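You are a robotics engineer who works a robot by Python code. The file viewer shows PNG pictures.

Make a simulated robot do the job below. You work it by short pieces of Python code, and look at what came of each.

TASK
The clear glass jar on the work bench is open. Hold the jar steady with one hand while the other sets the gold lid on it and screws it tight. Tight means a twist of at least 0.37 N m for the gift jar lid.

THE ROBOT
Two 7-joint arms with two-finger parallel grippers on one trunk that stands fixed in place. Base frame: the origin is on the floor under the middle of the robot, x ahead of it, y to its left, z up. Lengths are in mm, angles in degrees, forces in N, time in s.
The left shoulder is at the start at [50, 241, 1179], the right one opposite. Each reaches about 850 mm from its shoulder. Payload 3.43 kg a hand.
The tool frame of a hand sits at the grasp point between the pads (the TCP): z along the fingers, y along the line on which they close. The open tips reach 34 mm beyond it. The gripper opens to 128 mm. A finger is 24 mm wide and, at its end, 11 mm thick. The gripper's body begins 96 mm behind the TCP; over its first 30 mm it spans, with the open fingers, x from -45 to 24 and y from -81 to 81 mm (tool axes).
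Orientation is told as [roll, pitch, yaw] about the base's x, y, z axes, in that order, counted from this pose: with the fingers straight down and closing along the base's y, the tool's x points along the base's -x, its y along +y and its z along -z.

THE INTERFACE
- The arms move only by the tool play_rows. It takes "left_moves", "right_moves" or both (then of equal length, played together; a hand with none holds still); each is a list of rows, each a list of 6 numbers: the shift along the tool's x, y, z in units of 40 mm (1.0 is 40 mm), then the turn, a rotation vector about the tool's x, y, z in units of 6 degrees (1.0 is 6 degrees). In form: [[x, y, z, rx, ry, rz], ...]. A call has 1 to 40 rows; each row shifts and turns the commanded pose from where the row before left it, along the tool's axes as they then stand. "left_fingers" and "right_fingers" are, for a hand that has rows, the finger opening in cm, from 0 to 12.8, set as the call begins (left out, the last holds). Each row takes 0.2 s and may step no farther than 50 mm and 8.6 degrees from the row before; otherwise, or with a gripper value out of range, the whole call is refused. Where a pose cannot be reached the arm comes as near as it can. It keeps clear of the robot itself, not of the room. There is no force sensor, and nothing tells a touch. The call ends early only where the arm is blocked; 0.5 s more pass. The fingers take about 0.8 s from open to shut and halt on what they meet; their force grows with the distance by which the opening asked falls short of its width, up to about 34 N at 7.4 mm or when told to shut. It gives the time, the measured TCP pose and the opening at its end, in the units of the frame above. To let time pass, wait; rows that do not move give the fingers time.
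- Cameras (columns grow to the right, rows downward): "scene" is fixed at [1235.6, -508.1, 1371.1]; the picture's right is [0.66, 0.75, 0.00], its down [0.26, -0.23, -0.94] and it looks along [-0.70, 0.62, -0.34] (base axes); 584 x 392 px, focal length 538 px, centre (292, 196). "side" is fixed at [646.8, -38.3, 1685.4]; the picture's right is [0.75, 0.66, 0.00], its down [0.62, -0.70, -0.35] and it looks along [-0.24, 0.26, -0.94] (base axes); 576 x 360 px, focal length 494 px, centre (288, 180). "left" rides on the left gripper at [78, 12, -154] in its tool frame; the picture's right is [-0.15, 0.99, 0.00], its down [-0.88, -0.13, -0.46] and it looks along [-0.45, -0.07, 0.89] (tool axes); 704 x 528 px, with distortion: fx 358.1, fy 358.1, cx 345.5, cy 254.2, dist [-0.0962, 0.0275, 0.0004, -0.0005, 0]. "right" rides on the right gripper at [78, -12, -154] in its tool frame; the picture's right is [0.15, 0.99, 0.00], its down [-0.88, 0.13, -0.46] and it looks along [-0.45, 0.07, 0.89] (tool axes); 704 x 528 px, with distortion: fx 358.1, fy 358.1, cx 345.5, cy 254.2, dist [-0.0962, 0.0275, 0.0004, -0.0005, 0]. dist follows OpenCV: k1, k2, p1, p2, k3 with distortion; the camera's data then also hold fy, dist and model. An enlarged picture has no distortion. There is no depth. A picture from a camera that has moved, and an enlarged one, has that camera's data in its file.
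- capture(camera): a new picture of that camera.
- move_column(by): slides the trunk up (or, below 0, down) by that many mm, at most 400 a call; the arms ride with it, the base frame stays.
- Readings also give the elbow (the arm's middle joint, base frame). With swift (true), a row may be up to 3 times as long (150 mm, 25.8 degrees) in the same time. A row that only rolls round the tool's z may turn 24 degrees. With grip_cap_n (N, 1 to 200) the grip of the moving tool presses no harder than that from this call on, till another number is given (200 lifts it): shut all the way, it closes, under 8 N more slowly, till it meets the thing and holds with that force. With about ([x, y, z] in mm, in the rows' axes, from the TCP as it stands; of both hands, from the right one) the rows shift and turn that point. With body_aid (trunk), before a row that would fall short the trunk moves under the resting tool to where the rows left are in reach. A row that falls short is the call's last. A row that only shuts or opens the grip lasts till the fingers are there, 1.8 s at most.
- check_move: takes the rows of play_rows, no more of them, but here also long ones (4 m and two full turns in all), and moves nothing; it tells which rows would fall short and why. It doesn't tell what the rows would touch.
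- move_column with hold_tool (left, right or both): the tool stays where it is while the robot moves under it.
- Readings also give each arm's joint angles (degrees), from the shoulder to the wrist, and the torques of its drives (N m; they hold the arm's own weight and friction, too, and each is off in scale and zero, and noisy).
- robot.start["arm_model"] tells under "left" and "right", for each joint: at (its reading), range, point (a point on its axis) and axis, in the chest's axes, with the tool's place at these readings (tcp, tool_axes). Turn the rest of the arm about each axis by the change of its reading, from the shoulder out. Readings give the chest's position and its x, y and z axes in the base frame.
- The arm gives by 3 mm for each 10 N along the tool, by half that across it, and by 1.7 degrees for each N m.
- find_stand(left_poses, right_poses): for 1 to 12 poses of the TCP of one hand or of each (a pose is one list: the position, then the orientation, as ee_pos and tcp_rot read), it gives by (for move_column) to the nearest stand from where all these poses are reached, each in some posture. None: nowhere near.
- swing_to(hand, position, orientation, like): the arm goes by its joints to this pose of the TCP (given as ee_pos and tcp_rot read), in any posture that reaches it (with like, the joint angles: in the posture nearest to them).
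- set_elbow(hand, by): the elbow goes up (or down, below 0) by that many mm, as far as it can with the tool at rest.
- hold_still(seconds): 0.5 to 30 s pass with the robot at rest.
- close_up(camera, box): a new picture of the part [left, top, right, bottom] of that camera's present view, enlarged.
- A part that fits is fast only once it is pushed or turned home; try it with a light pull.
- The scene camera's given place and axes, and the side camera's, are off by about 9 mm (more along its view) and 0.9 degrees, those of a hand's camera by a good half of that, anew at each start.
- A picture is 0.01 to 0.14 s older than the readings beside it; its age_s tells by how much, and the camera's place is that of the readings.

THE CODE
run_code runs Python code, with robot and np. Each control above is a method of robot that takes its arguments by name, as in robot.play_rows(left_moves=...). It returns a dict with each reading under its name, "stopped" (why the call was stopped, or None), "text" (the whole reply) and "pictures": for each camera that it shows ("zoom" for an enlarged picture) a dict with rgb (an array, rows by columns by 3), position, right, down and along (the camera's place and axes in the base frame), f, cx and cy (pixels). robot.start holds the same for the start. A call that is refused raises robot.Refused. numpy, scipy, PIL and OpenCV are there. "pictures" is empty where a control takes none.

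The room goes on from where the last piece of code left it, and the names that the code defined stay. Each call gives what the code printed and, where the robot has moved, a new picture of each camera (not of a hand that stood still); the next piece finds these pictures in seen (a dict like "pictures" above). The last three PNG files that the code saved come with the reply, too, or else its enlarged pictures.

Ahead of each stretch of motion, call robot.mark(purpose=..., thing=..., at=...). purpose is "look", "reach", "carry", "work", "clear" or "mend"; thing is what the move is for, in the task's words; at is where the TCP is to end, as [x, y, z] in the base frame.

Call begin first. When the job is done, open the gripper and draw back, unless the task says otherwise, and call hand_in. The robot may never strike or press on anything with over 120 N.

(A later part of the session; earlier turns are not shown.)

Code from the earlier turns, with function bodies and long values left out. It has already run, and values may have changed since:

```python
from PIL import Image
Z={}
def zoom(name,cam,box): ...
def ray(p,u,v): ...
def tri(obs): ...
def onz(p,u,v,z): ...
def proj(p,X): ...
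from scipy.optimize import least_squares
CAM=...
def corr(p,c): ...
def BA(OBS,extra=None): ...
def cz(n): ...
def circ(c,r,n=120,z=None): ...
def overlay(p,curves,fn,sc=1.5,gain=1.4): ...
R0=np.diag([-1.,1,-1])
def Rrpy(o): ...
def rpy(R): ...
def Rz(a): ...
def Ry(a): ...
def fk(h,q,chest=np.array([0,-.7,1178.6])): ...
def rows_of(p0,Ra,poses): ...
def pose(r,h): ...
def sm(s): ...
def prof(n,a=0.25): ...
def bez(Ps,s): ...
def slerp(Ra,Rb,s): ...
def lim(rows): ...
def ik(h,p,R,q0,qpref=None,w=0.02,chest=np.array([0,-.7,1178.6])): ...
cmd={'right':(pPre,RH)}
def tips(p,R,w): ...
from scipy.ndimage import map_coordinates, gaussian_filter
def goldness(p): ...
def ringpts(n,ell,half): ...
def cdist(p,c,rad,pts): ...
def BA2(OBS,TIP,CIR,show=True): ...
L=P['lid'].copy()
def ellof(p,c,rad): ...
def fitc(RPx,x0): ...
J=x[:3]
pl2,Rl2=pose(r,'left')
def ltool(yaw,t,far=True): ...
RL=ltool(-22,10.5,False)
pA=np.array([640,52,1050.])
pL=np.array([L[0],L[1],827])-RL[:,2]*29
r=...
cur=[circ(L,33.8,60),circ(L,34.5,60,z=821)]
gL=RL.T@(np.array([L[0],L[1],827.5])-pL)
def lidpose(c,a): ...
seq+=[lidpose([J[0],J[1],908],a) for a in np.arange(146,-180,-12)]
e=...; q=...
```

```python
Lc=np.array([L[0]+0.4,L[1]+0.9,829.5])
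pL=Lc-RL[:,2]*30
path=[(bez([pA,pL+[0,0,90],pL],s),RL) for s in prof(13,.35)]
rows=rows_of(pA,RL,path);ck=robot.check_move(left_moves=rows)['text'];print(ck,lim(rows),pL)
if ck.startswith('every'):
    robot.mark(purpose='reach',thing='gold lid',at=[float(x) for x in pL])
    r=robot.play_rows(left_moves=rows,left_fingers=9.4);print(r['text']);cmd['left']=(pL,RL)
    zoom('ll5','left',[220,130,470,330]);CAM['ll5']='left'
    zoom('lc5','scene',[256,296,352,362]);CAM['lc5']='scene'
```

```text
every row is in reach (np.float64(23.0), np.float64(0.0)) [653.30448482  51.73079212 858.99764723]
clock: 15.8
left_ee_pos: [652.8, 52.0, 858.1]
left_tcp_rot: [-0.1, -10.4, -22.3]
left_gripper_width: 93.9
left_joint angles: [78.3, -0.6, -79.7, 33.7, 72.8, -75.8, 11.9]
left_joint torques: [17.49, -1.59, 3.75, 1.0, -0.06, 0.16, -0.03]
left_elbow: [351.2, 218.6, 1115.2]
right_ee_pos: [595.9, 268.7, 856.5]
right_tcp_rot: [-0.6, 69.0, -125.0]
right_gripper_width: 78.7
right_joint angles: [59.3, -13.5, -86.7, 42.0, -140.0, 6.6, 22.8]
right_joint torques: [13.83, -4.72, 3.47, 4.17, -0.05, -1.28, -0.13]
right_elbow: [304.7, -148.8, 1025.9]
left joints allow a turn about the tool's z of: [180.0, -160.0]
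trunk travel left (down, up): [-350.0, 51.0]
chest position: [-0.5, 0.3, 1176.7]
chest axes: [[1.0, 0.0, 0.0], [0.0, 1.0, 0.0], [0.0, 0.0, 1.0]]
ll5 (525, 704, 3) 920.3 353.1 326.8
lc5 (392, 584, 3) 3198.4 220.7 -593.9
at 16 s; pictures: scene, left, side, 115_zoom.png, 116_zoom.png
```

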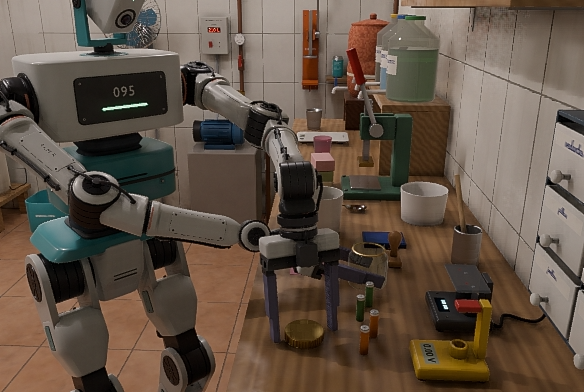

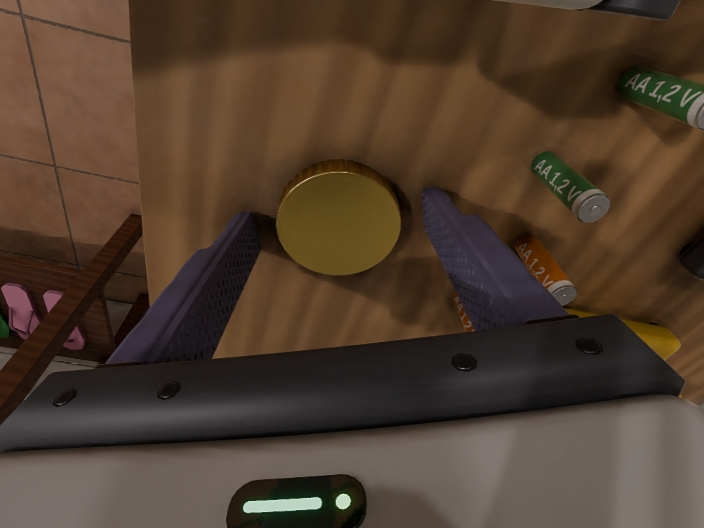

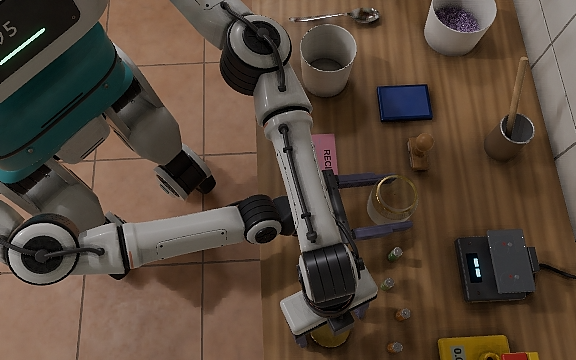

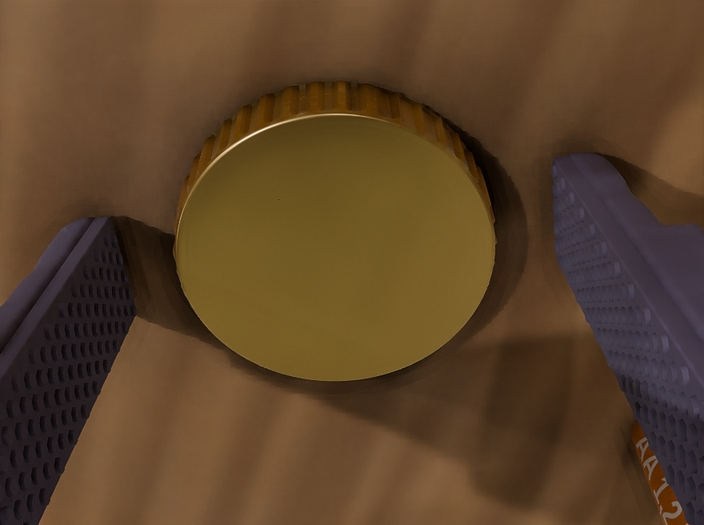

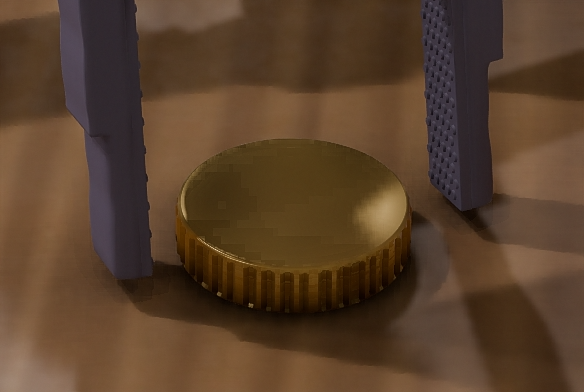

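```python
def edge_fit(p,x0,half=14,sel=None,n=90):
    # silhouette of the lid's top disc by colour (green/red ratio)
    a=gaussian_filter(p['rgb'].astype(float),(0.7,0.7,0));g=(a[...,1]-a[...,2])/(a[...,0]+8)
    cc=proj(p,circ(x0[:3],x0[3],n))[:-1];m=cc.mean(0);out=[]
    for q in cc:
        nn=(q-m)/np.linalg.norm(q-m);d=np.arange(-half,half+.1,.5);pp=q+d[:,None]*nn
        v=map_coordinates(g,[pp[:,1],pp[:,0]],order=1);dv=np.gradient(gaussian_filter(v,1.5));i=dv.argmin()
        if dv[i]<-0.012: out.append(pp[i])
    return np.array(out)
robot.mark(purpose='reach',thing='gold lid',at=[float(x) for x in pL])
r=robot.play_rows(left_moves=[[0]*6],left_fingers=0,grip_cap_n=18);print(r['text'])
zoom('ll6','left',[220,130,470,330]);CAM['ll6']='left'
zoom('lc6','scene',[256,296,352,362]);CAM['lc6']='scene'
Lt=np.array([L[0],L[1],835])
cur=[circ(Lt,33.8,60),circ(Lt,34.5,60,z=821)]
overlay(cz('ll6'),cur,'a.png',1.5,1.6);overlay(cz('lc6'),cur,'b.png',1.8,1.3)
```

```text
clock: 17.6
left_ee_pos: [652.9, 52.0, 858.1]
left_tcp_rot: [-0.1, -10.5, -22.3]
left_gripper_width: 67.3
left_joint angles: [78.3, -0.6, -79.7, 33.7, 72.8, -75.8, 11.9]
left_joint torques: [17.49, -2.12, 3.81, 0.6, 0.01, 0.1, -0.05]
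left_elbow: [351.2, 218.6, 1115.2]
right_ee_pos: [595.9, 268.7, 856.5]
right_tcp_rot: [-0.6, 69.0, -125.0]
right_gripper_width: 78.7
right_joint angles: [59.3, -13.5, -86.6, 42.0, -140.0, 6.6, 22.8]
right_joint torques: [13.89, -5.05, 2.92, 4.31, 0.07, -1.26, -0.1]
right_elbow: [304.7, -148.8, 1025.9]
left joints allow a turn about the tool's z of: [180.0, -160.0]
trunk travel left (down, up): [-350.0, 51.0]
chest position: [-0.5, 0.3, 1176.7]
chest axes: [[1.0, 0.0, 0.0], [0.0, 1.0, 0.0], [0.0, 0.0, 1.0]]
ll6 (525, 704, 3) 920.3 353.1 326.8
lc6 (392, 584, 3) 3198.4 220.7 -593.9
at 18 s; pictures: scene, left, side, a.png, b.png
```

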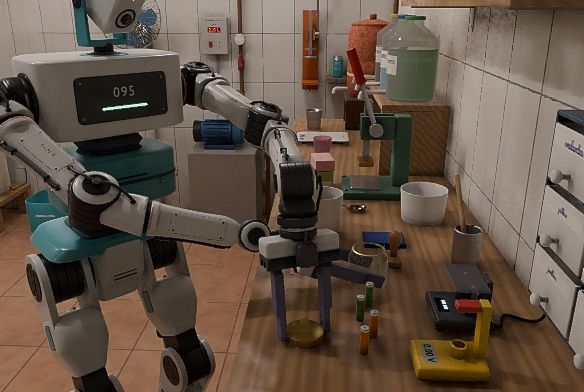

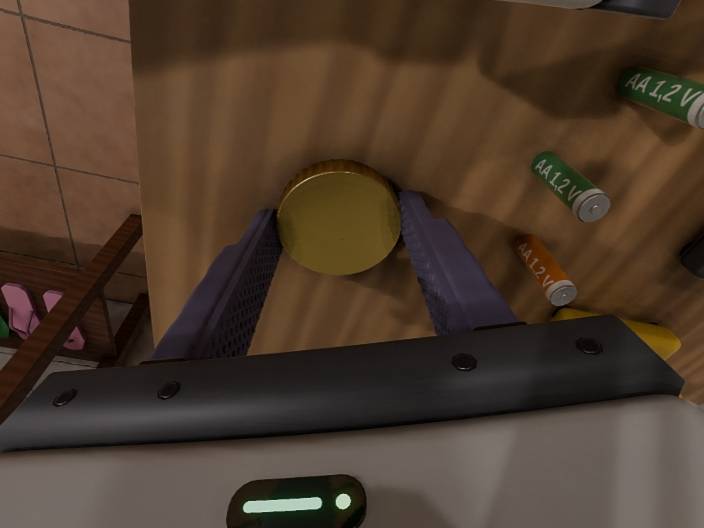

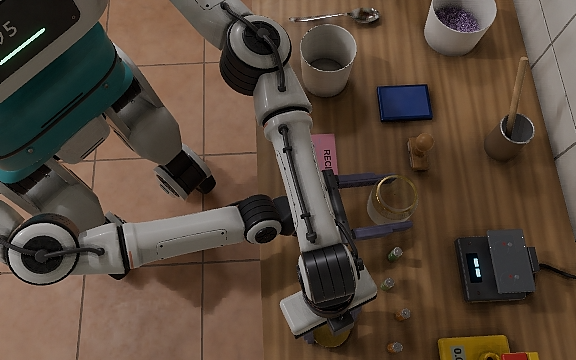

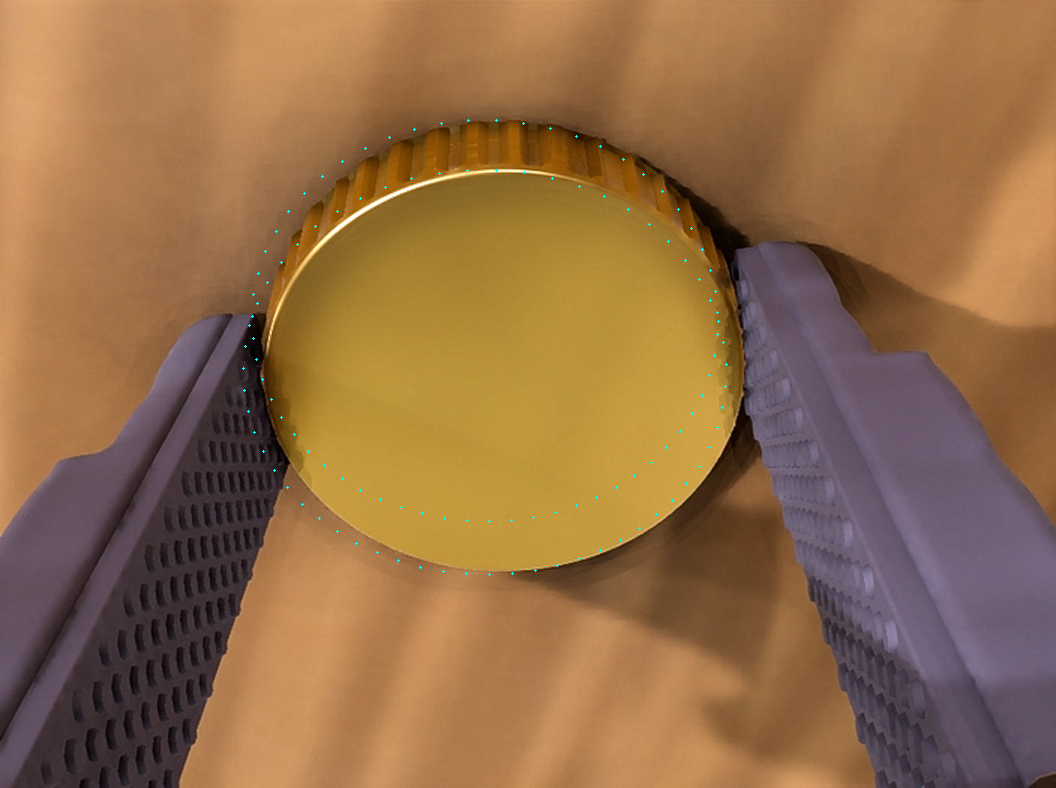

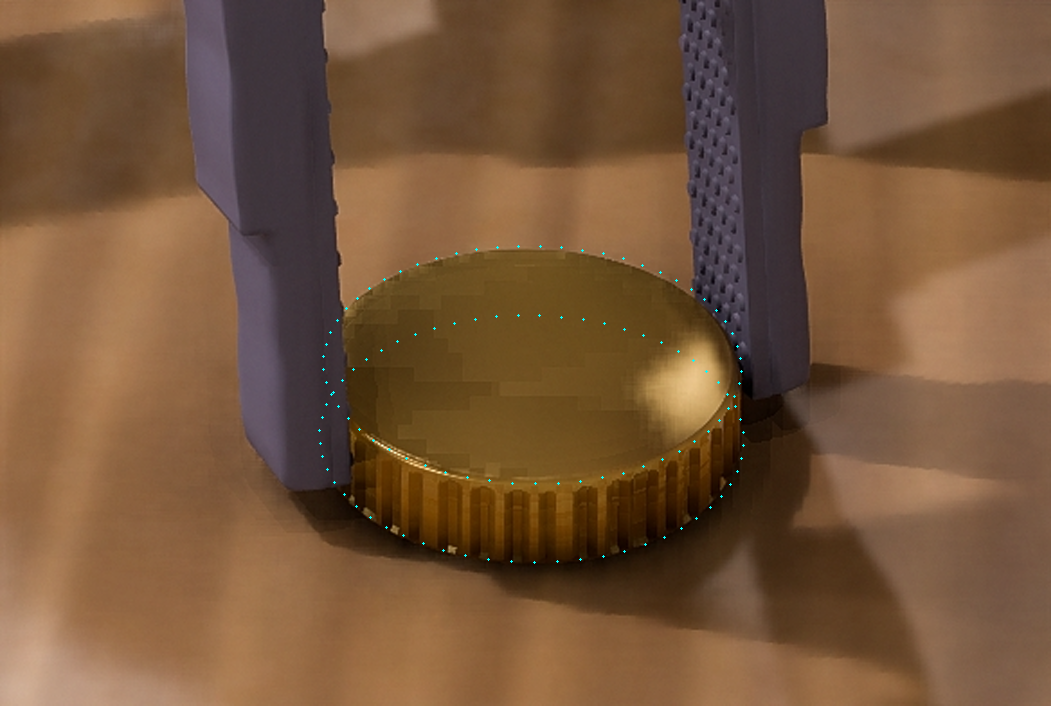

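```python
gB=RL.T@(np.array([658.4,49.7,821.3])-pL+[0.2,-0.1,0.6]);gB[1]=0;print('lid bottom centre in tool',gB)
def lidpose(c,a):
    R=Rz(a)@RL;return (np.array(c,float)-R@gB,R)
b0=pL+RL@gB;A0=164
prH,RrH=pose(r,'right')
def boxd(X,lo,hi): return np.linalg.norm(np.maximum(0,np.maximum(np.array(lo)-X,X-np.array(hi))),axis=1)
def clearR(p,R,w=68):
    g=lambda xs,ys,zs:np.array([[x,y,z] for x in xs for y in ys for z in zs],float)
    pts=np.vstack([g((-12,12),(-w/2-20,-w/2,w/2,w/2+20),np.linspace(-96,34,10)),g(np.linspace(-45,24,4),np.linspace(-85,85,9),(-96,-130)),g((55,100),(-10,34),(-135,-175))])@R.T+p
    pts=np.vstack([pts,circ(p+R@gB,35,24)])
    X=(pts-prH)@RrH
    return [round(float(boxd(X,lo,hi).min())) for lo,hi in (((-45,-85,-160),(24,85,-96)),((-45,-45,-280),(45,45,-160)),((45,-35,-180),(102,12,-130)),((-12,-60,-96),(12,60,34)))]
n=27;path=[]
tt=(np.arange(n)+1)/n
ang=A0*np.concatenate([np.zeros(3),prof(n-3,.14)])
for s,a in zip(prof(n,.2),ang):
    c=bez([b0,b0+[0,0,150],[655,90,985],[610,262,985],[J[0],J[1],975],[J[0],J[1],925]],s);path.append(lidpose(c,a))
    print(c.round(),round(a),clearR(*path[-1]),np.linalg.norm(path[-1][0]-236*path[-1][1][:,2]-[50,240.4,1178]).round())
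rowsC=rows_of(pL,RL,path);print(lim(rowsC),robot.check_move(left_moves=rowsC)['text'])
```

```text
lid bottom centre in tool [ 1.14796736  0.         37.51666685]
[659.  50. 825.] 0 [41, 7, 25, 73] 595.0
[659.  50. 834.] 0 [48, 12, 26, 80] 594.0
[659.  50. 849.] 0 [54, 25, 30, 83] 592.0
[658.  52. 867.] 1 [54, 41, 30, 84] 590.0
[658.  55. 888.] 5 [52, 59, 38, 82] 587.0
[657.  61. 909.] 11 [47, 76, 55, 76] 584.0
[655.  70. 926.] 19 [40, 82, 74, 68] 581.0
[653.  81. 940.] 26 [34, 74, 81, 64] 578.0
[650.  95. 951.] 34 [32, 65, 76, 62] 576.0
[647. 110. 959.] 42 [34, 57, 64, 63] 573.0
[643. 127. 966.] 50 [38, 51, 51, 66] 570.0
[639. 144. 970.] 58 [44, 49, 38, 69] 567.0
[634. 162. 973.] 66 [50, 50, 27, 72] 564.0
[630. 180. 975.] 74 [55, 55, 22, 73] 563.0
[626. 198. 975.] 82 [60, 62, 24, 74] 562.0
[621. 215. 975.] 90 [63, 71, 28, 76] 561.0
[617. 230. 973.] 98 [65, 80, 31, 77] 562.0
[614. 243. 970.] 106 [67, 88, 34, 78] 564.0
[611. 255. 966.] 114 [66, 90, 36, 76] 566.0
[608. 264. 961.] 122 [62, 91, 37, 72] 570.0
[607. 270. 955.] 130 [58, 91, 38, 66] 573.0
[605. 275. 948.] 138 [53, 90, 38, 59] 578.0
[605. 277. 940.] 145 [48, 90, 38, 52] 582.0
[605. 278. 934.] 153 [44, 90, 40, 46] 587.0
[604. 278. 929.] 159 [42, 90, 41, 42] 591.0
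[604. 278. 926.] 163 [41, 91, 43, 39] 592.0
[604. 278. 925.] 164 [41, 91, 43, 38] 593.0
(np.float64(21.7), np.float64(7.9)) every row is in reach
at 18 s; pictures: scene, side
```

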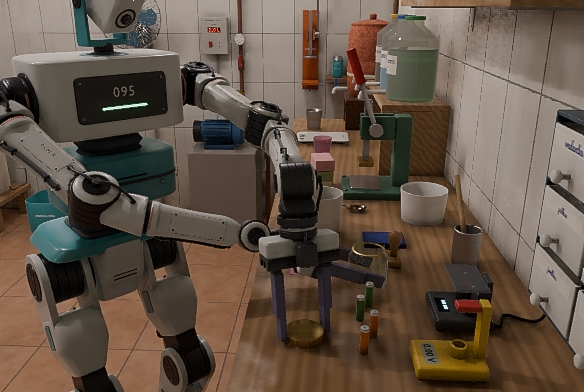

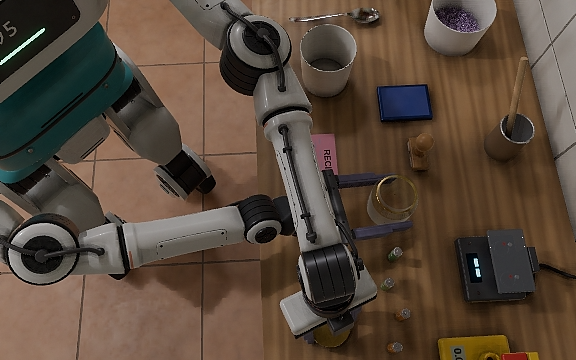

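```python
path=[]
for s,a in zip(prof(n,.2),ang):
    c=bez([b0,b0+[0,0,150],[668,85,985],[640,262,985],[J[0],J[1],975],[J[0],J[1],925]],s);path.append(lidpose(c,a))
print(np.array([clearR(*x) for x in path[3:]]).min(0))
rowsC=rows_of(pL,RL,path);ck=robot.check_move(left_moves=rowsC)['text'];print(lim(rowsC),ck)
if ck.startswith('every'):
    robot.mark(purpose='carry',thing='gold lid',at=[float(x) for x in lidpose([J[0],J[1],903],A0)[0]])
    r=robot.play_rows(left_moves=rowsC);print(r['text']);cmd['left']=path[-1];print(path[-1][0],rpy(path[-1][1]))
    zoom('r7','right',[220,20,490,240]);CAM['r7']='right'
    zoom('c7','scene',[320,205,420,290]);CAM['c7']='scene'
    zoom('l7','left',[220,130,470,330]);CAM['l7']='left'
```

```text
[38 42 31 38]
(np.float64(21.6), np.float64(7.9)) every row is in reach
clock: 23.3
left_ee_pos: [609.4, 274.9, 961.4]
left_tcp_rot: [0.2, -10.7, 141.8]
left_gripper_width: 66.4
left_joint angles: [85.6, 16.6, -69.9, 34.3, 67.8, -106.9, 156.8]
left_joint torques: [18.14, -0.93, 3.53, 1.29, -0.1, -0.24, -0.02]
left_elbow: [354.7, 310.3, 1163.1]
right_ee_pos: [595.8, 268.6, 856.5]
right_tcp_rot: [-0.6, 69.0, -125.0]
right_gripper_width: 78.7
right_joint angles: [59.3, -13.8, -87.2, 41.2, -139.6, 6.0, 22.7]
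right_joint torques: [14.04, -5.29, 3.01, 3.44, 0.09, -1.24, -0.1]
right_elbow: [307.1, -149.2, 1031.2]
left joints allow a turn about the tool's z of: [330.0, -10.0]
trunk travel left (down, up): [-350.0, 51.0]
chest position: [0.5, -0.4, 1180.0]
chest axes: [[1.0, 0.0, 0.0], [0.0, 1.0, 0.0], [0.0, 0.0, 1.0]]
[608.91308542 274.61915594 962.09764723] [  0.  -10.5 142. ]
r7 (525, 704, 3) 806.5 328.5 556.6
c7 (392, 584, 3) 2483.5 -67.7 -41.5
l7 (525, 704, 3) 920.3 353.1 326.8
at 23 s; pictures: scene, left, side, 126_zoom.png, 127_zoom.png, 128_zoom.png
```

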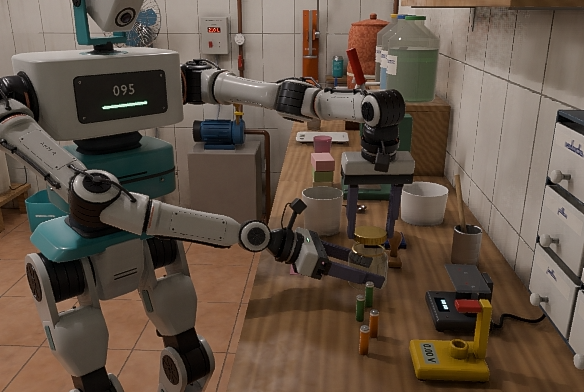

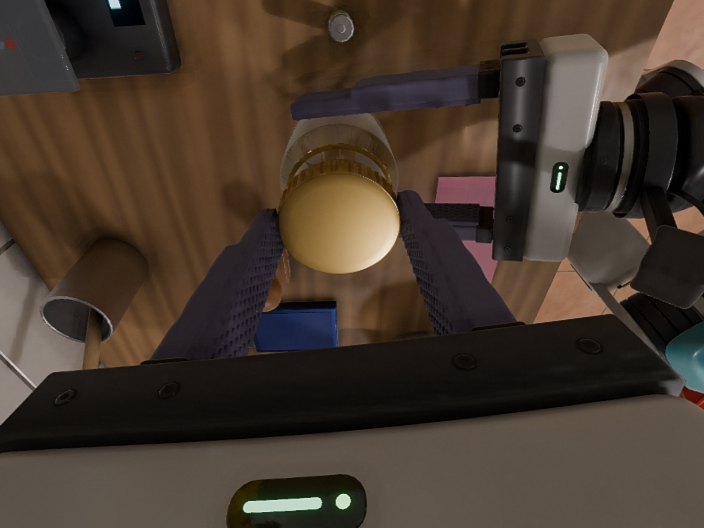

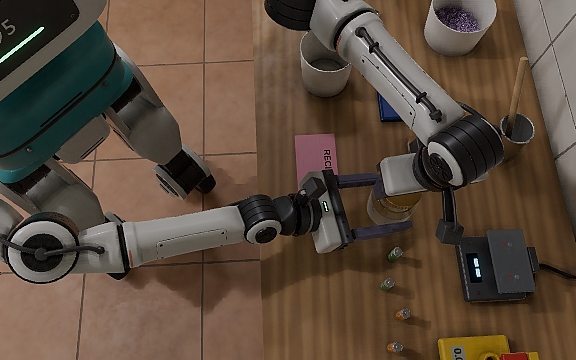

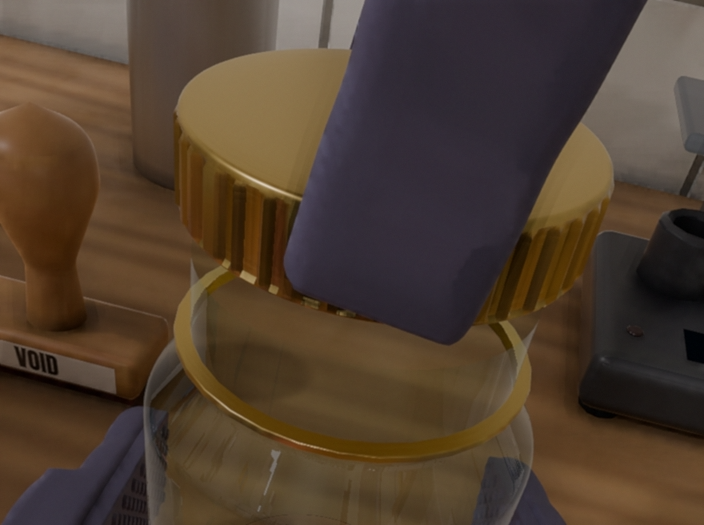

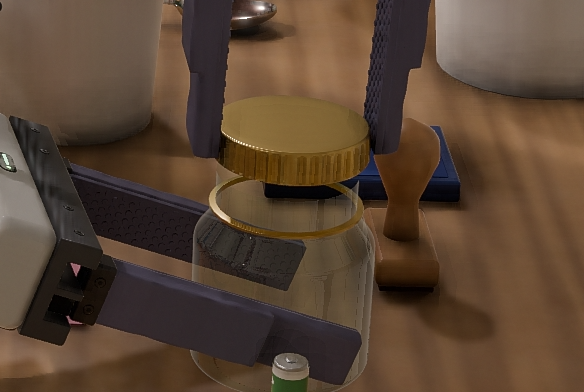

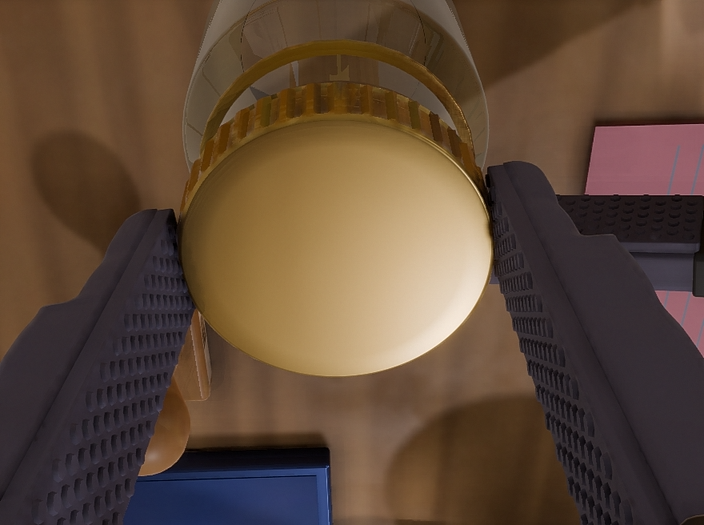

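```python
zoom('c7b','scene',[330,212,426,276]);CAM['c7b']='scene'
def rfit(n,h,keep=None):
    pp=ringpts(n,ellof(cz(n),J,31.9),h)
    if keep: pp=pp[keep(pp)]
    s=least_squares(lambda x:cdist(cz(n),[x[0],x[1],J[2]],31.9,pp),J[:2],loss='soft_l1',f_scale=.4);print(n,len(pp),s.x.round(2));return s.x
a=rfit('r7',20,lambda p:p[:,1]>330);b=rfit('c7b',10,lambda p:p[:,1]>190)
cb=np.array([J[0],J[1],925.])
cur=[circ(J,31.9,60),circ(cb,34.5,60),circ(cb+[0,0,14],33.8,60)]
overlay(cz('r7'),cur,'a.png',2,1.7);overlay(cz('c7b'),cur,'b.png',2.4,1.7);overlay(cz('l7'),cur,'c.png',2,1.5)
```

```text
c7b (392, 584, 3) 3275.9 -231.2 -96.0
r7 26 [606.56 277.97]
c7b 36 [604.25 278.55]
at 23 s; pictures: a.png, b.png, c.png
```

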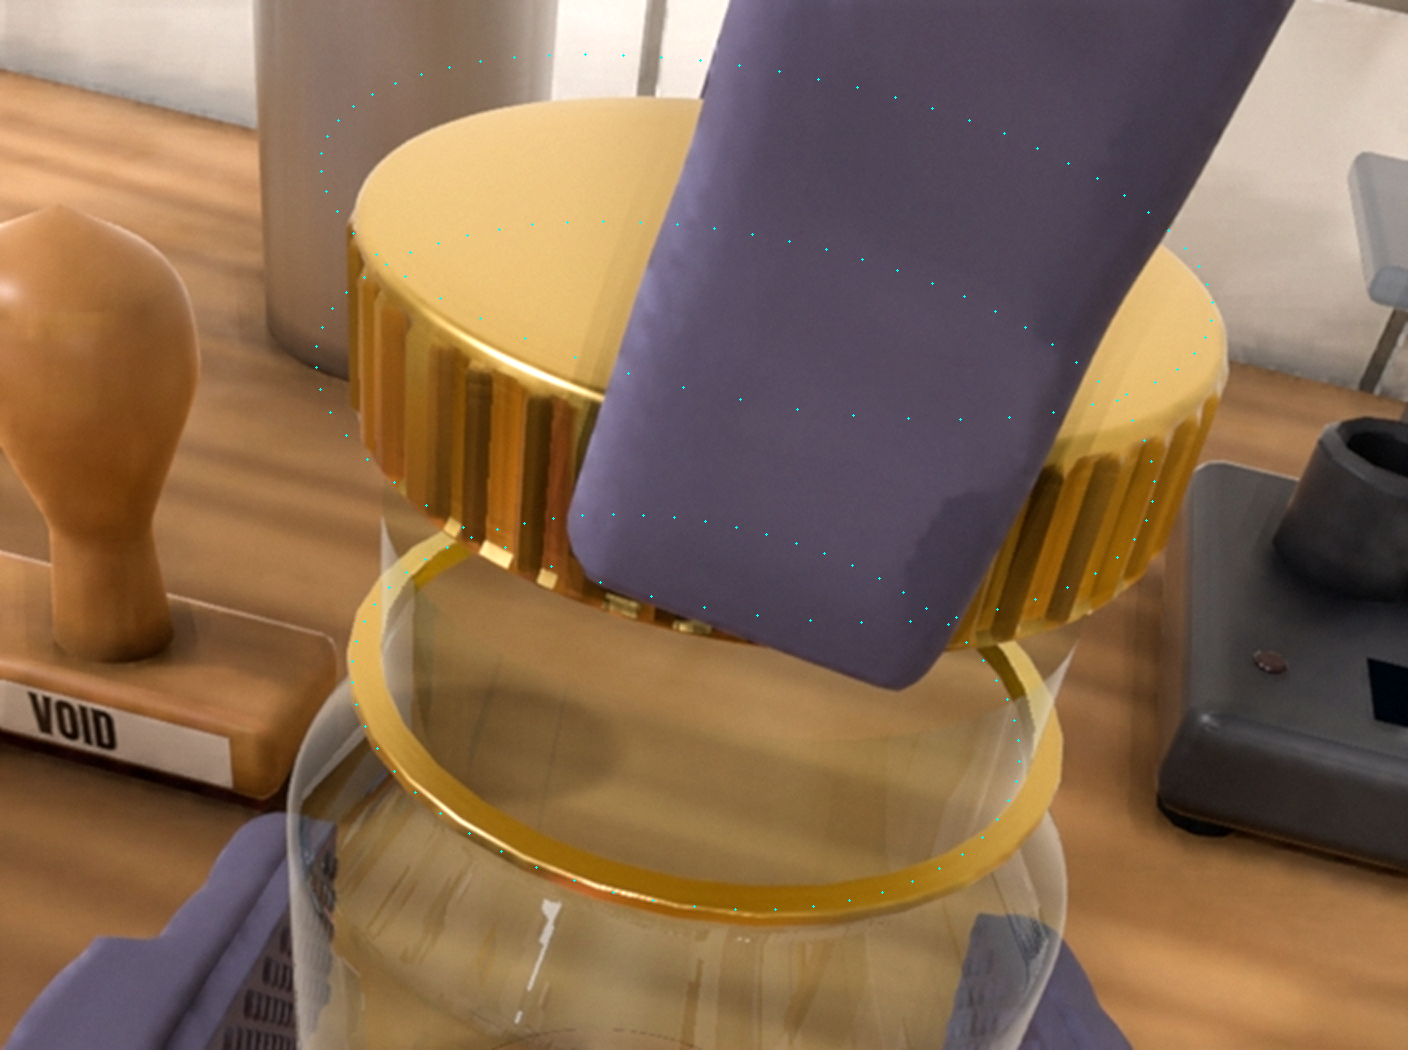

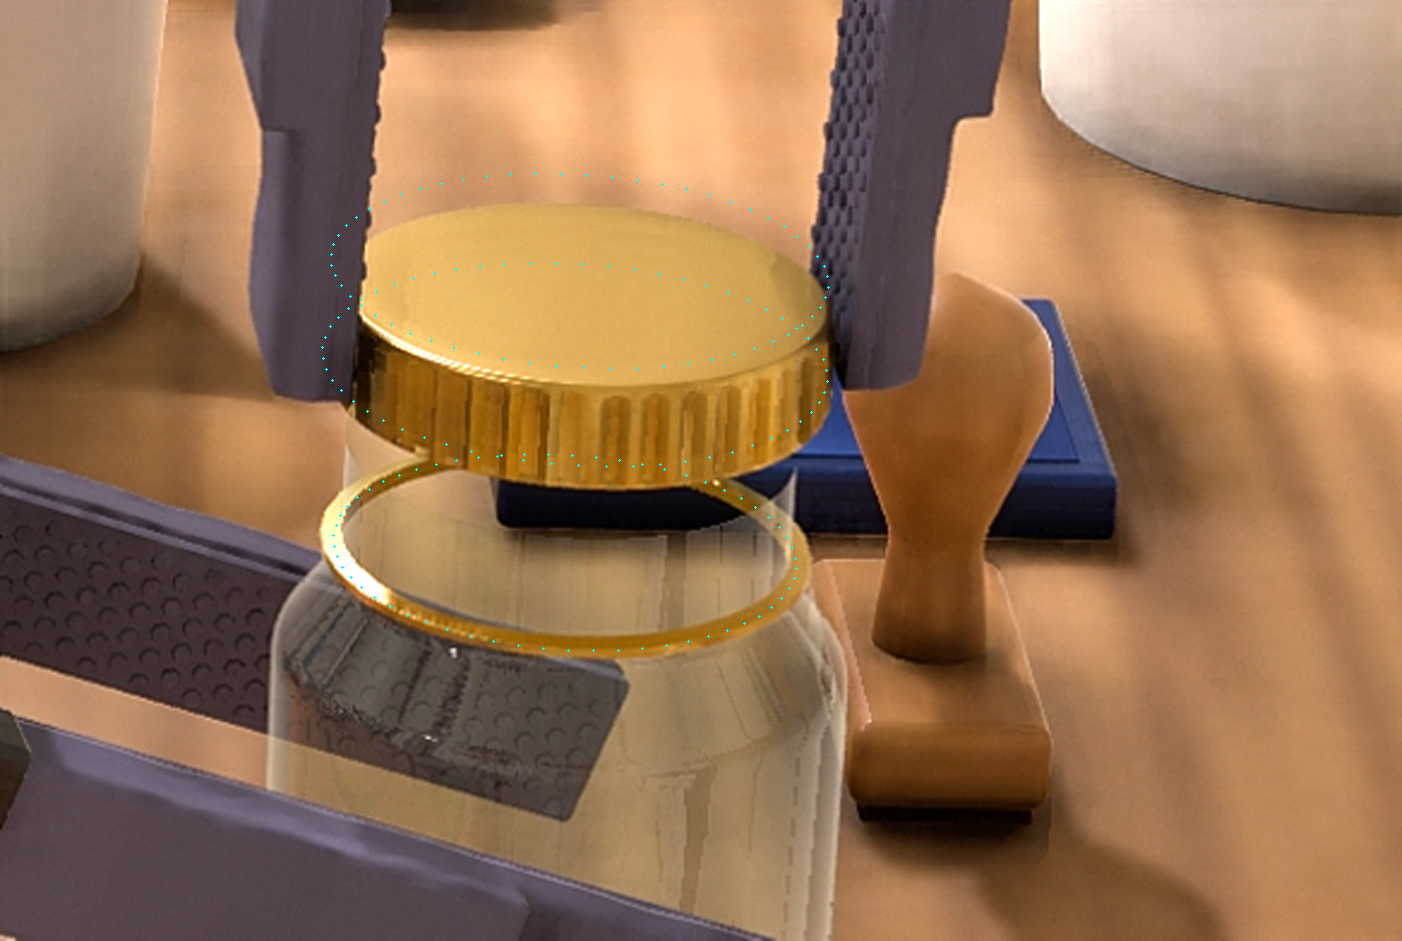

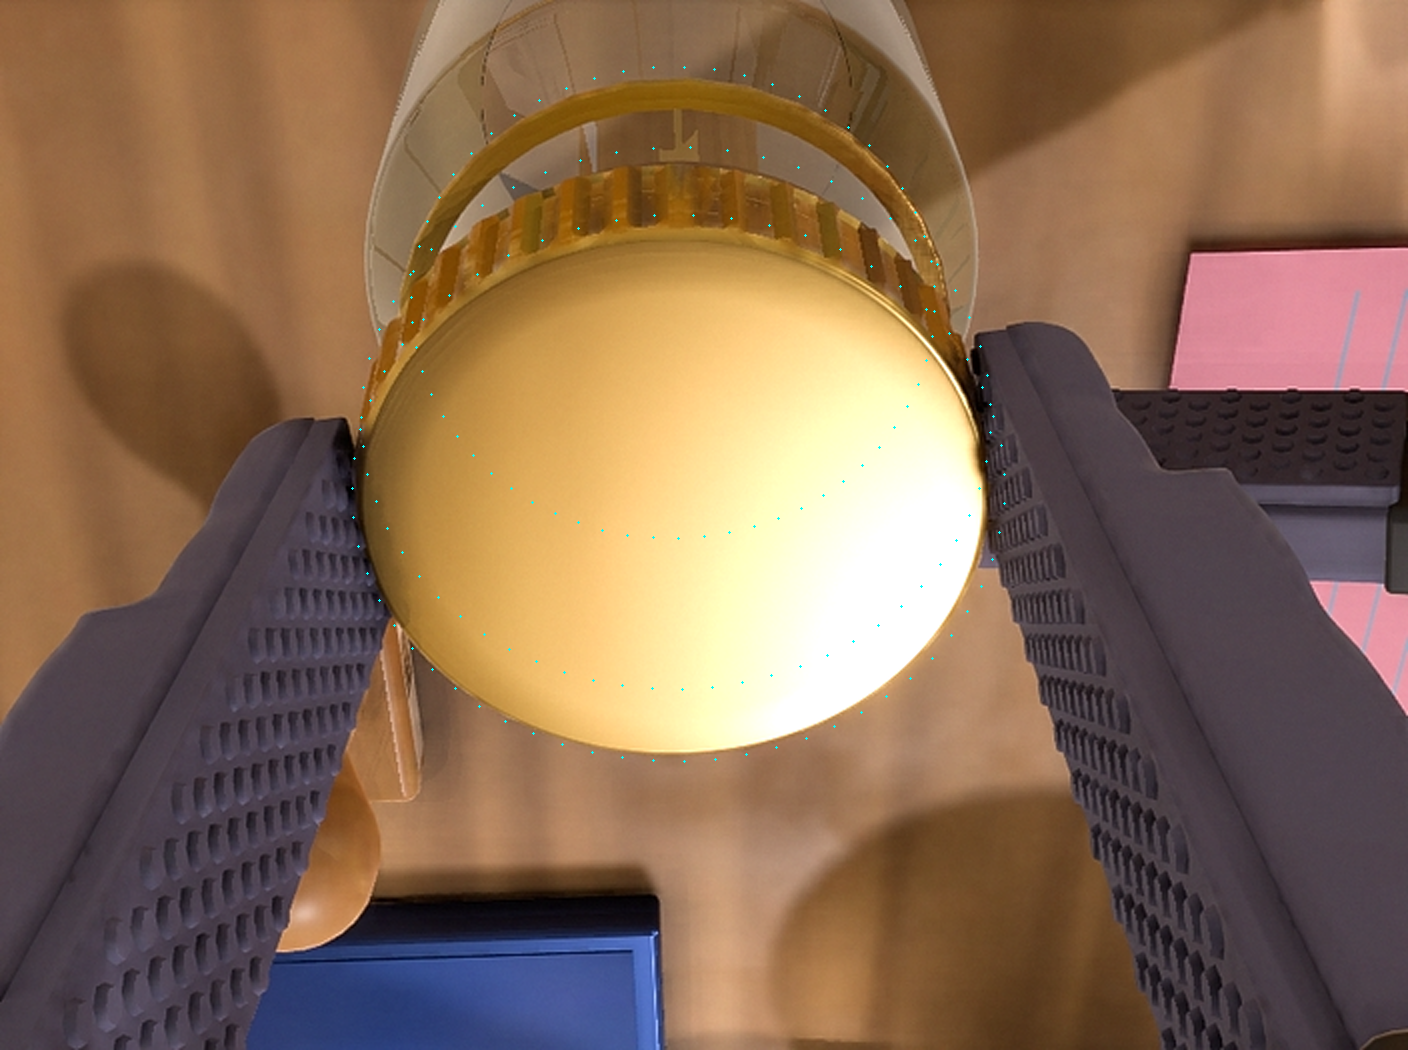

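```python
def circ3(c,rad,nrm,n=181):
    nrm=np.array(nrm)/np.linalg.norm(nrm);a=np.cross([0,1,0],nrm);a/=np.linalg.norm(a);b=np.cross(nrm,a);t=np.linspace(0,2*np.pi,n)
    return np.array(c)+rad*(np.cos(t)[:,None]*a+np.sin(t)[:,None]*b)
def cd3(p,cur,pts):
    cc=proj(p,cur);a=cc[:-1];d=cc[1:]-a
    t=np.clip(((pts[:,None]-a)*d).sum(2)/(d*d).sum(1),0,1);e=pts[:,None]-(a+t[...,None]*d);n=np.linalg.norm(e,axis=2);i=n.argmin(1);k=np.arange(len(pts))
    return n[k,i]*np.sign(d[i,0]*e[k,i,1]-d[i,1]*e[k,i,0])*np.linalg.norm(cur.mean(0)-p['position'])/p['f']
U=lambda pts,sc:(np.array(pts,float)+.5)/sc-.5
D={'r7':dict(top=U([(358,198),(385,160),(440,126),(520,106),(620,97),(695,99),(1168,248),(1200,280),(1222,320),(400,290),(470,343),(540,377),(600,398)],2),
 bot=U([(360,425),(395,488),(450,536),(500,566),(550,589),(620,616),(690,635),(970,648),(1030,636),(1090,613),(1150,572)],2),
 ring=U([(366,650),(385,735),(440,793),(520,845),(600,878),(690,899),(780,905),(870,897),(950,872),(1010,833),(1045,780),(1040,715),(1005,665),(385,590),(430,553)],2)),
'c7b':dict(top=U([(370,240),(420,219),(480,207),(550,203),(630,207),(700,221),(760,243),(810,277),(380,340),(440,365),(500,377)],2.4),
 bot=U([(350,412),(390,443),(440,463),(510,480),(600,489),(680,486),(750,470),(800,447),(828,415)],2.4),
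 ring=U([(331,535),(350,578),(400,610),(480,636),(570,647),(660,645),(740,625),(785,597),(800,560),(775,515),(730,490),(360,492),(410,469)],2.4)),
'l7':dict(top=U([(390,610),(450,680),(540,732),(660,753),(780,737),(880,690),(950,615),(982,530),(900,320),(960,400),(680,238),(520,268)],2),
 bot=U([(440,255),(500,212),(570,180),(680,162),(780,181),(860,222),(920,275)],2),
 ring=U([(418,262),(455,190),(520,135),(600,103),(680,95),(760,107),(840,150),(900,210),(932,270)],2))}
def lidfit(D,x0,shape=(33.1,34.3,14.3),sd=(.4,.4,.5)):
    ns=list(D)
    def cam(x,i):
        p=dict(cz(ns[i]));p['position']=p['position']+x[8+3*i:11+3*i];return p
    def f(x,pr_=False):
        nrm=np.array([x[3],x[4],1]);nrm/=np.linalg.norm(nrm);o=list((x[5:8]-shape)/sd)+list(x[8:]/1.5)
        for i,n in enumerate(ns):
            p=cam(x,i)
            for k,cur in (('top',circ3(x[:3]+nrm*x[7],x[5],nrm)),('bot',circ3(x[:3],x[6],nrm)),('ring',circ3(J,31.9,[0,0,1]))):
                if k in D[n]:
                    e=cd3(p,cur,D[n][k]);o+=list(e/.4)
                    if pr_: print(n,k,np.sqrt((e**2).mean()).round(2),end='; ')
        return np.array(o)
    s=least_squares(f,list(x0)+[0,0]+list(shape)+[0]*(3*len(ns)));x=s.x;f(x,True)
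    print('\nbottom',x[:3].round(2),'minus J',(x[:3]-J).round(2),'tilt',np.degrees(x[3:5]).round(2),'shape',x[5:8].round(2),'cam',x[8:].round(1));return x
xl=lidfit(D,[J[0],J[1],923])
```

```text
r7 top 0.13; r7 bot 0.18; r7 ring 0.32; c7b top 0.24; c7b bot 0.2; c7b ring 0.27; l7 top 0.22; l7 bot 0.19; l7 ring 0.35; 
bottom [605.25 278.09 920.92] minus J [ 0.83 -0.04 24.44] tilt [-0.61  0.63] shape [33.04 33.81 14.03] cam [-0.5  2.2 -1.9 -0.9  0.8 -0.9  1.5 -1.8 -2.2]
at 23 s; pictures: none, as the robot has not moved
```

```python
pc,Rc=cmd['left']
gB=Rc.T@(xl[:3]-pc);print(gB)
zb=902.5
tgt=np.array([J[0],J[1],zb])
path=[lidpose(bez([xl[:3],[J[0],J[1],912],tgt],s),A0) for s in prof(6,.4)]
robot.mark(purpose='carry',thing='gold lid',at=[float(x) for x in path[-1][0]])
r=robot.play_rows(left_moves=rows_of(pc,Rc,path));print(r['text']);cmd['left']=path[-1];print(path[-1][0])
def look(k):
    zoom('r'+k,'right',[220,50,490,270]);CAM['r'+k]='right'
    zoom('c'+k,'scene',[330,218,426,282]);CAM['c'+k]='scene'
look('8')
cb=tgt;cur=[circ(J,31.9,60),circ(cb,33.8,60),circ(cb+[0,0,14],33.0,60)]
def shifted(n,d):
    p=dict(cz(n));p['position']=p['position']+np.array(d);return p
dR=xl[8:11].copy();dC=xl[11:14].copy()
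overlay(shifted('r8',dR),cur,'a.png',1.7,1.7);overlay(shifted('c8',dC),cur,'b.png',2,1.7)
```

```text
[ 2.55931394 -0.48038063 41.40250608]
clock: 24.8
left_ee_pos: [607.9, 274.9, 943.8]
left_tcp_rot: [-0.1, -10.8, 142.2]
left_gripper_width: 66.4
left_joint angles: [83.7, 17.1, -69.7, 35.6, 67.3, -105.6, 157.9]
left_joint torques: [17.44, -1.16, 3.57, 0.99, 0.09, -0.3, -0.11]
left_elbow: [349.9, 318.2, 1151.9]
right_ee_pos: [595.6, 269.0, 856.5]
right_tcp_rot: [-0.5, 69.0, -124.7]
right_gripper_width: 78.7
right_joint angles: [59.3, -13.8, -87.2, 41.2, -139.6, 6.0, 22.6]
right_joint torques: [13.92, -4.67, 3.28, 3.49, -0.02, -1.21, -0.11]
right_elbow: [307.1, -149.2, 1031.2]
left joints allow a turn about the tool's z of: [330.0, -10.0]
trunk travel left (down, up): [-350.0, 51.0]
chest position: [0.5, -0.3, 1180.0]
chest axes: [[1.0, 0.0, 0.0], [0.0, 1.0, -0.0001], [0.0, 0.0001, 1.0]]
[608.08182078 274.65899929 943.67561521]
r8 (525, 704, 3) 817.8 328.4 488.1
c8 (392, 584, 3) 3275.9 -231.2 -132.5
at 25 s; pictures: scene, left, side, a.png, b.png
```

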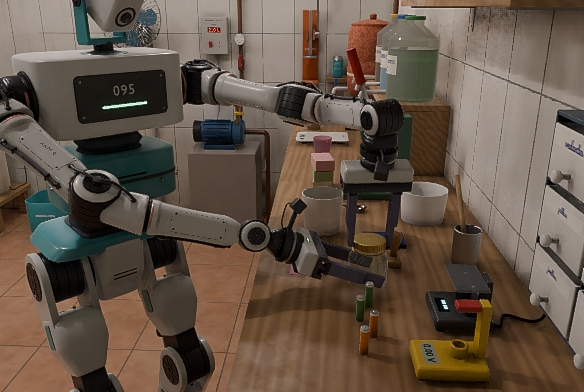

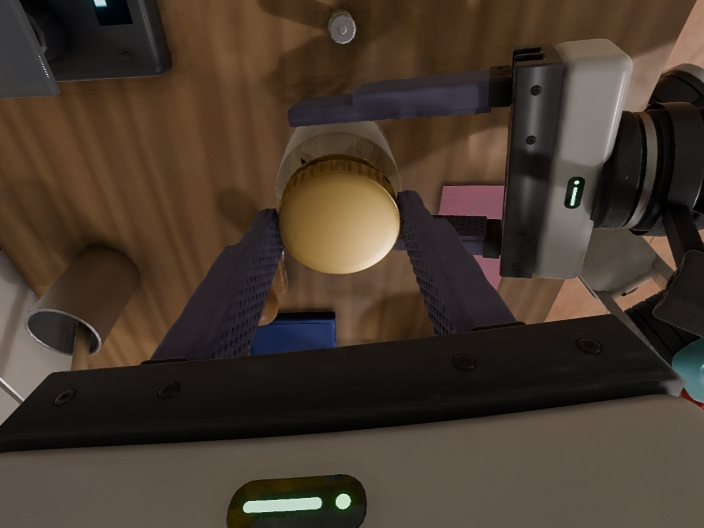

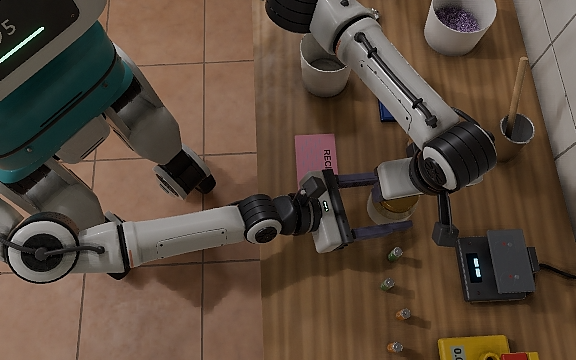

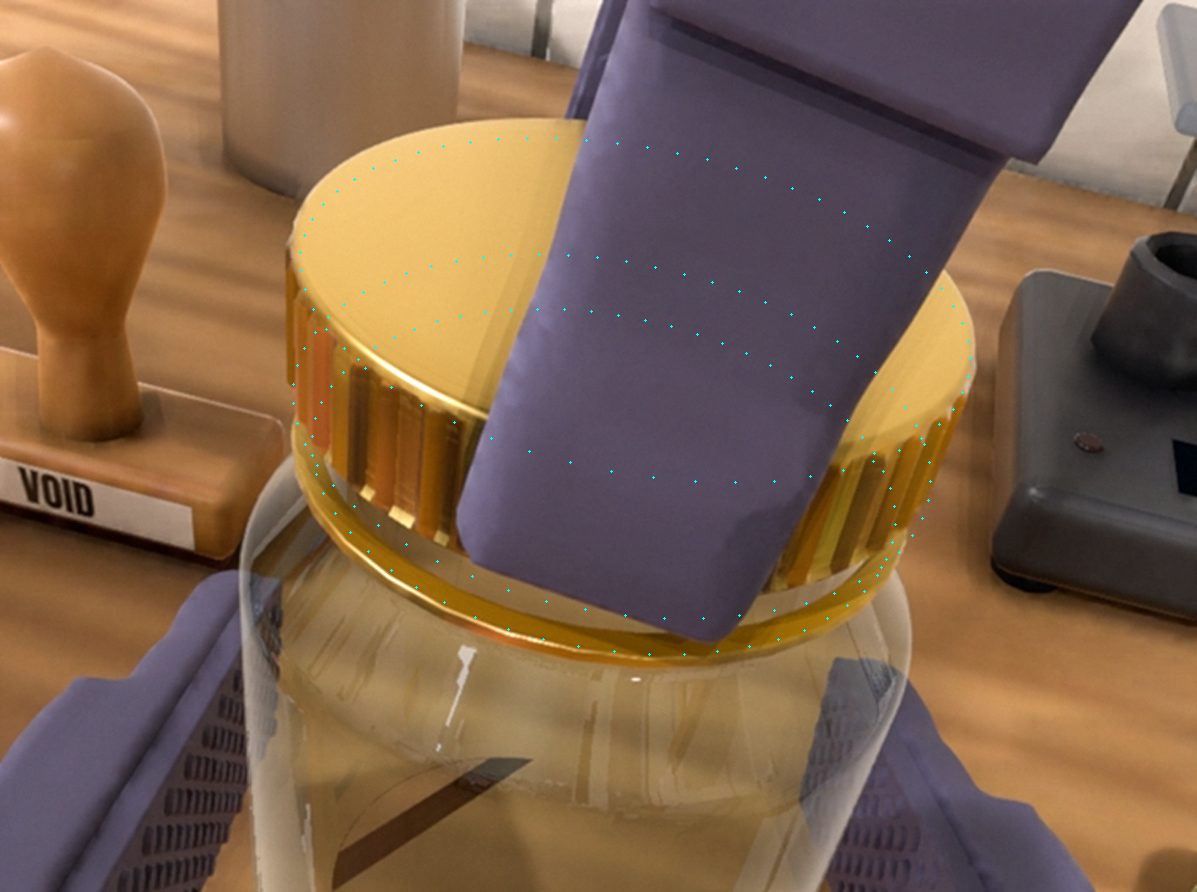

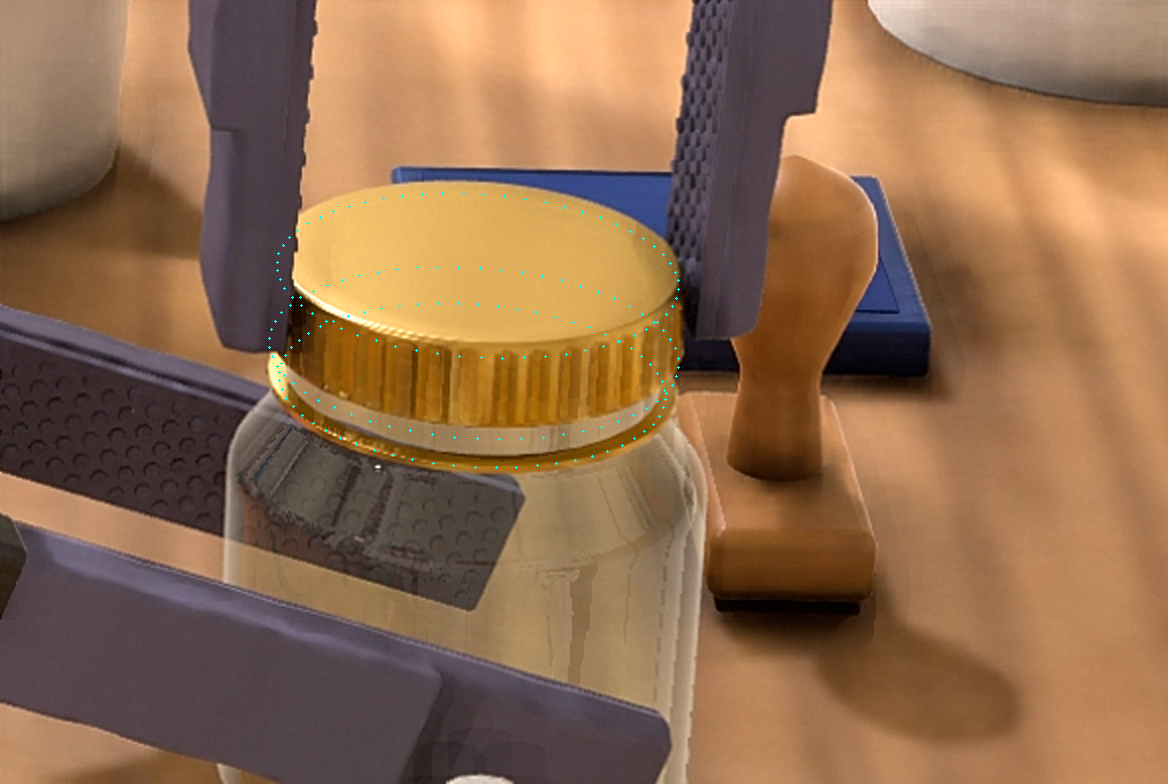

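```python
zoom('l8','left',[220,130,470,330]);CAM['l8']='left'
def col(n,u,v0,v1):
    a=gaussian_filter(Z[n]['rgb'].astype(float),(.7,2,0))[v0:v1,u];g=np.abs(np.gradient(a,axis=0)).sum(1);i=g.argmax();return round(v0+i+0.5*(g[i-1]-g[i+1])/(g[i-1]-2*g[i]+g[i+1]),1)
for n_ in('ll6','l7','l8'): print(n_,col(n_,335,365,390),col(n_,335,105,128))
Image.fromarray(np.vstack([np.clip(Z[k]['rgb'][40:420]*1.5,0,255).astype(np.uint8) for k in('l7','l8')])).save('a.png')
zoom('r8b','right',[265,130,445,235])
Image.fromarray(np.clip(Z['r8b']['rgb']*1.8,0,255).astype(np.uint8)).resize((1408,1050),Image.BICUBIC).save('b.png')
```

```text
l8 (525, 704, 3) 920.3 353.1 326.8
ll6 380.3 112.0
l7 375.9 113.3
l8 377.1 111.6
r8b (525, 704, 3) 1375.4 314.1 542.5
at 25 s; pictures: a.png, b.png
```

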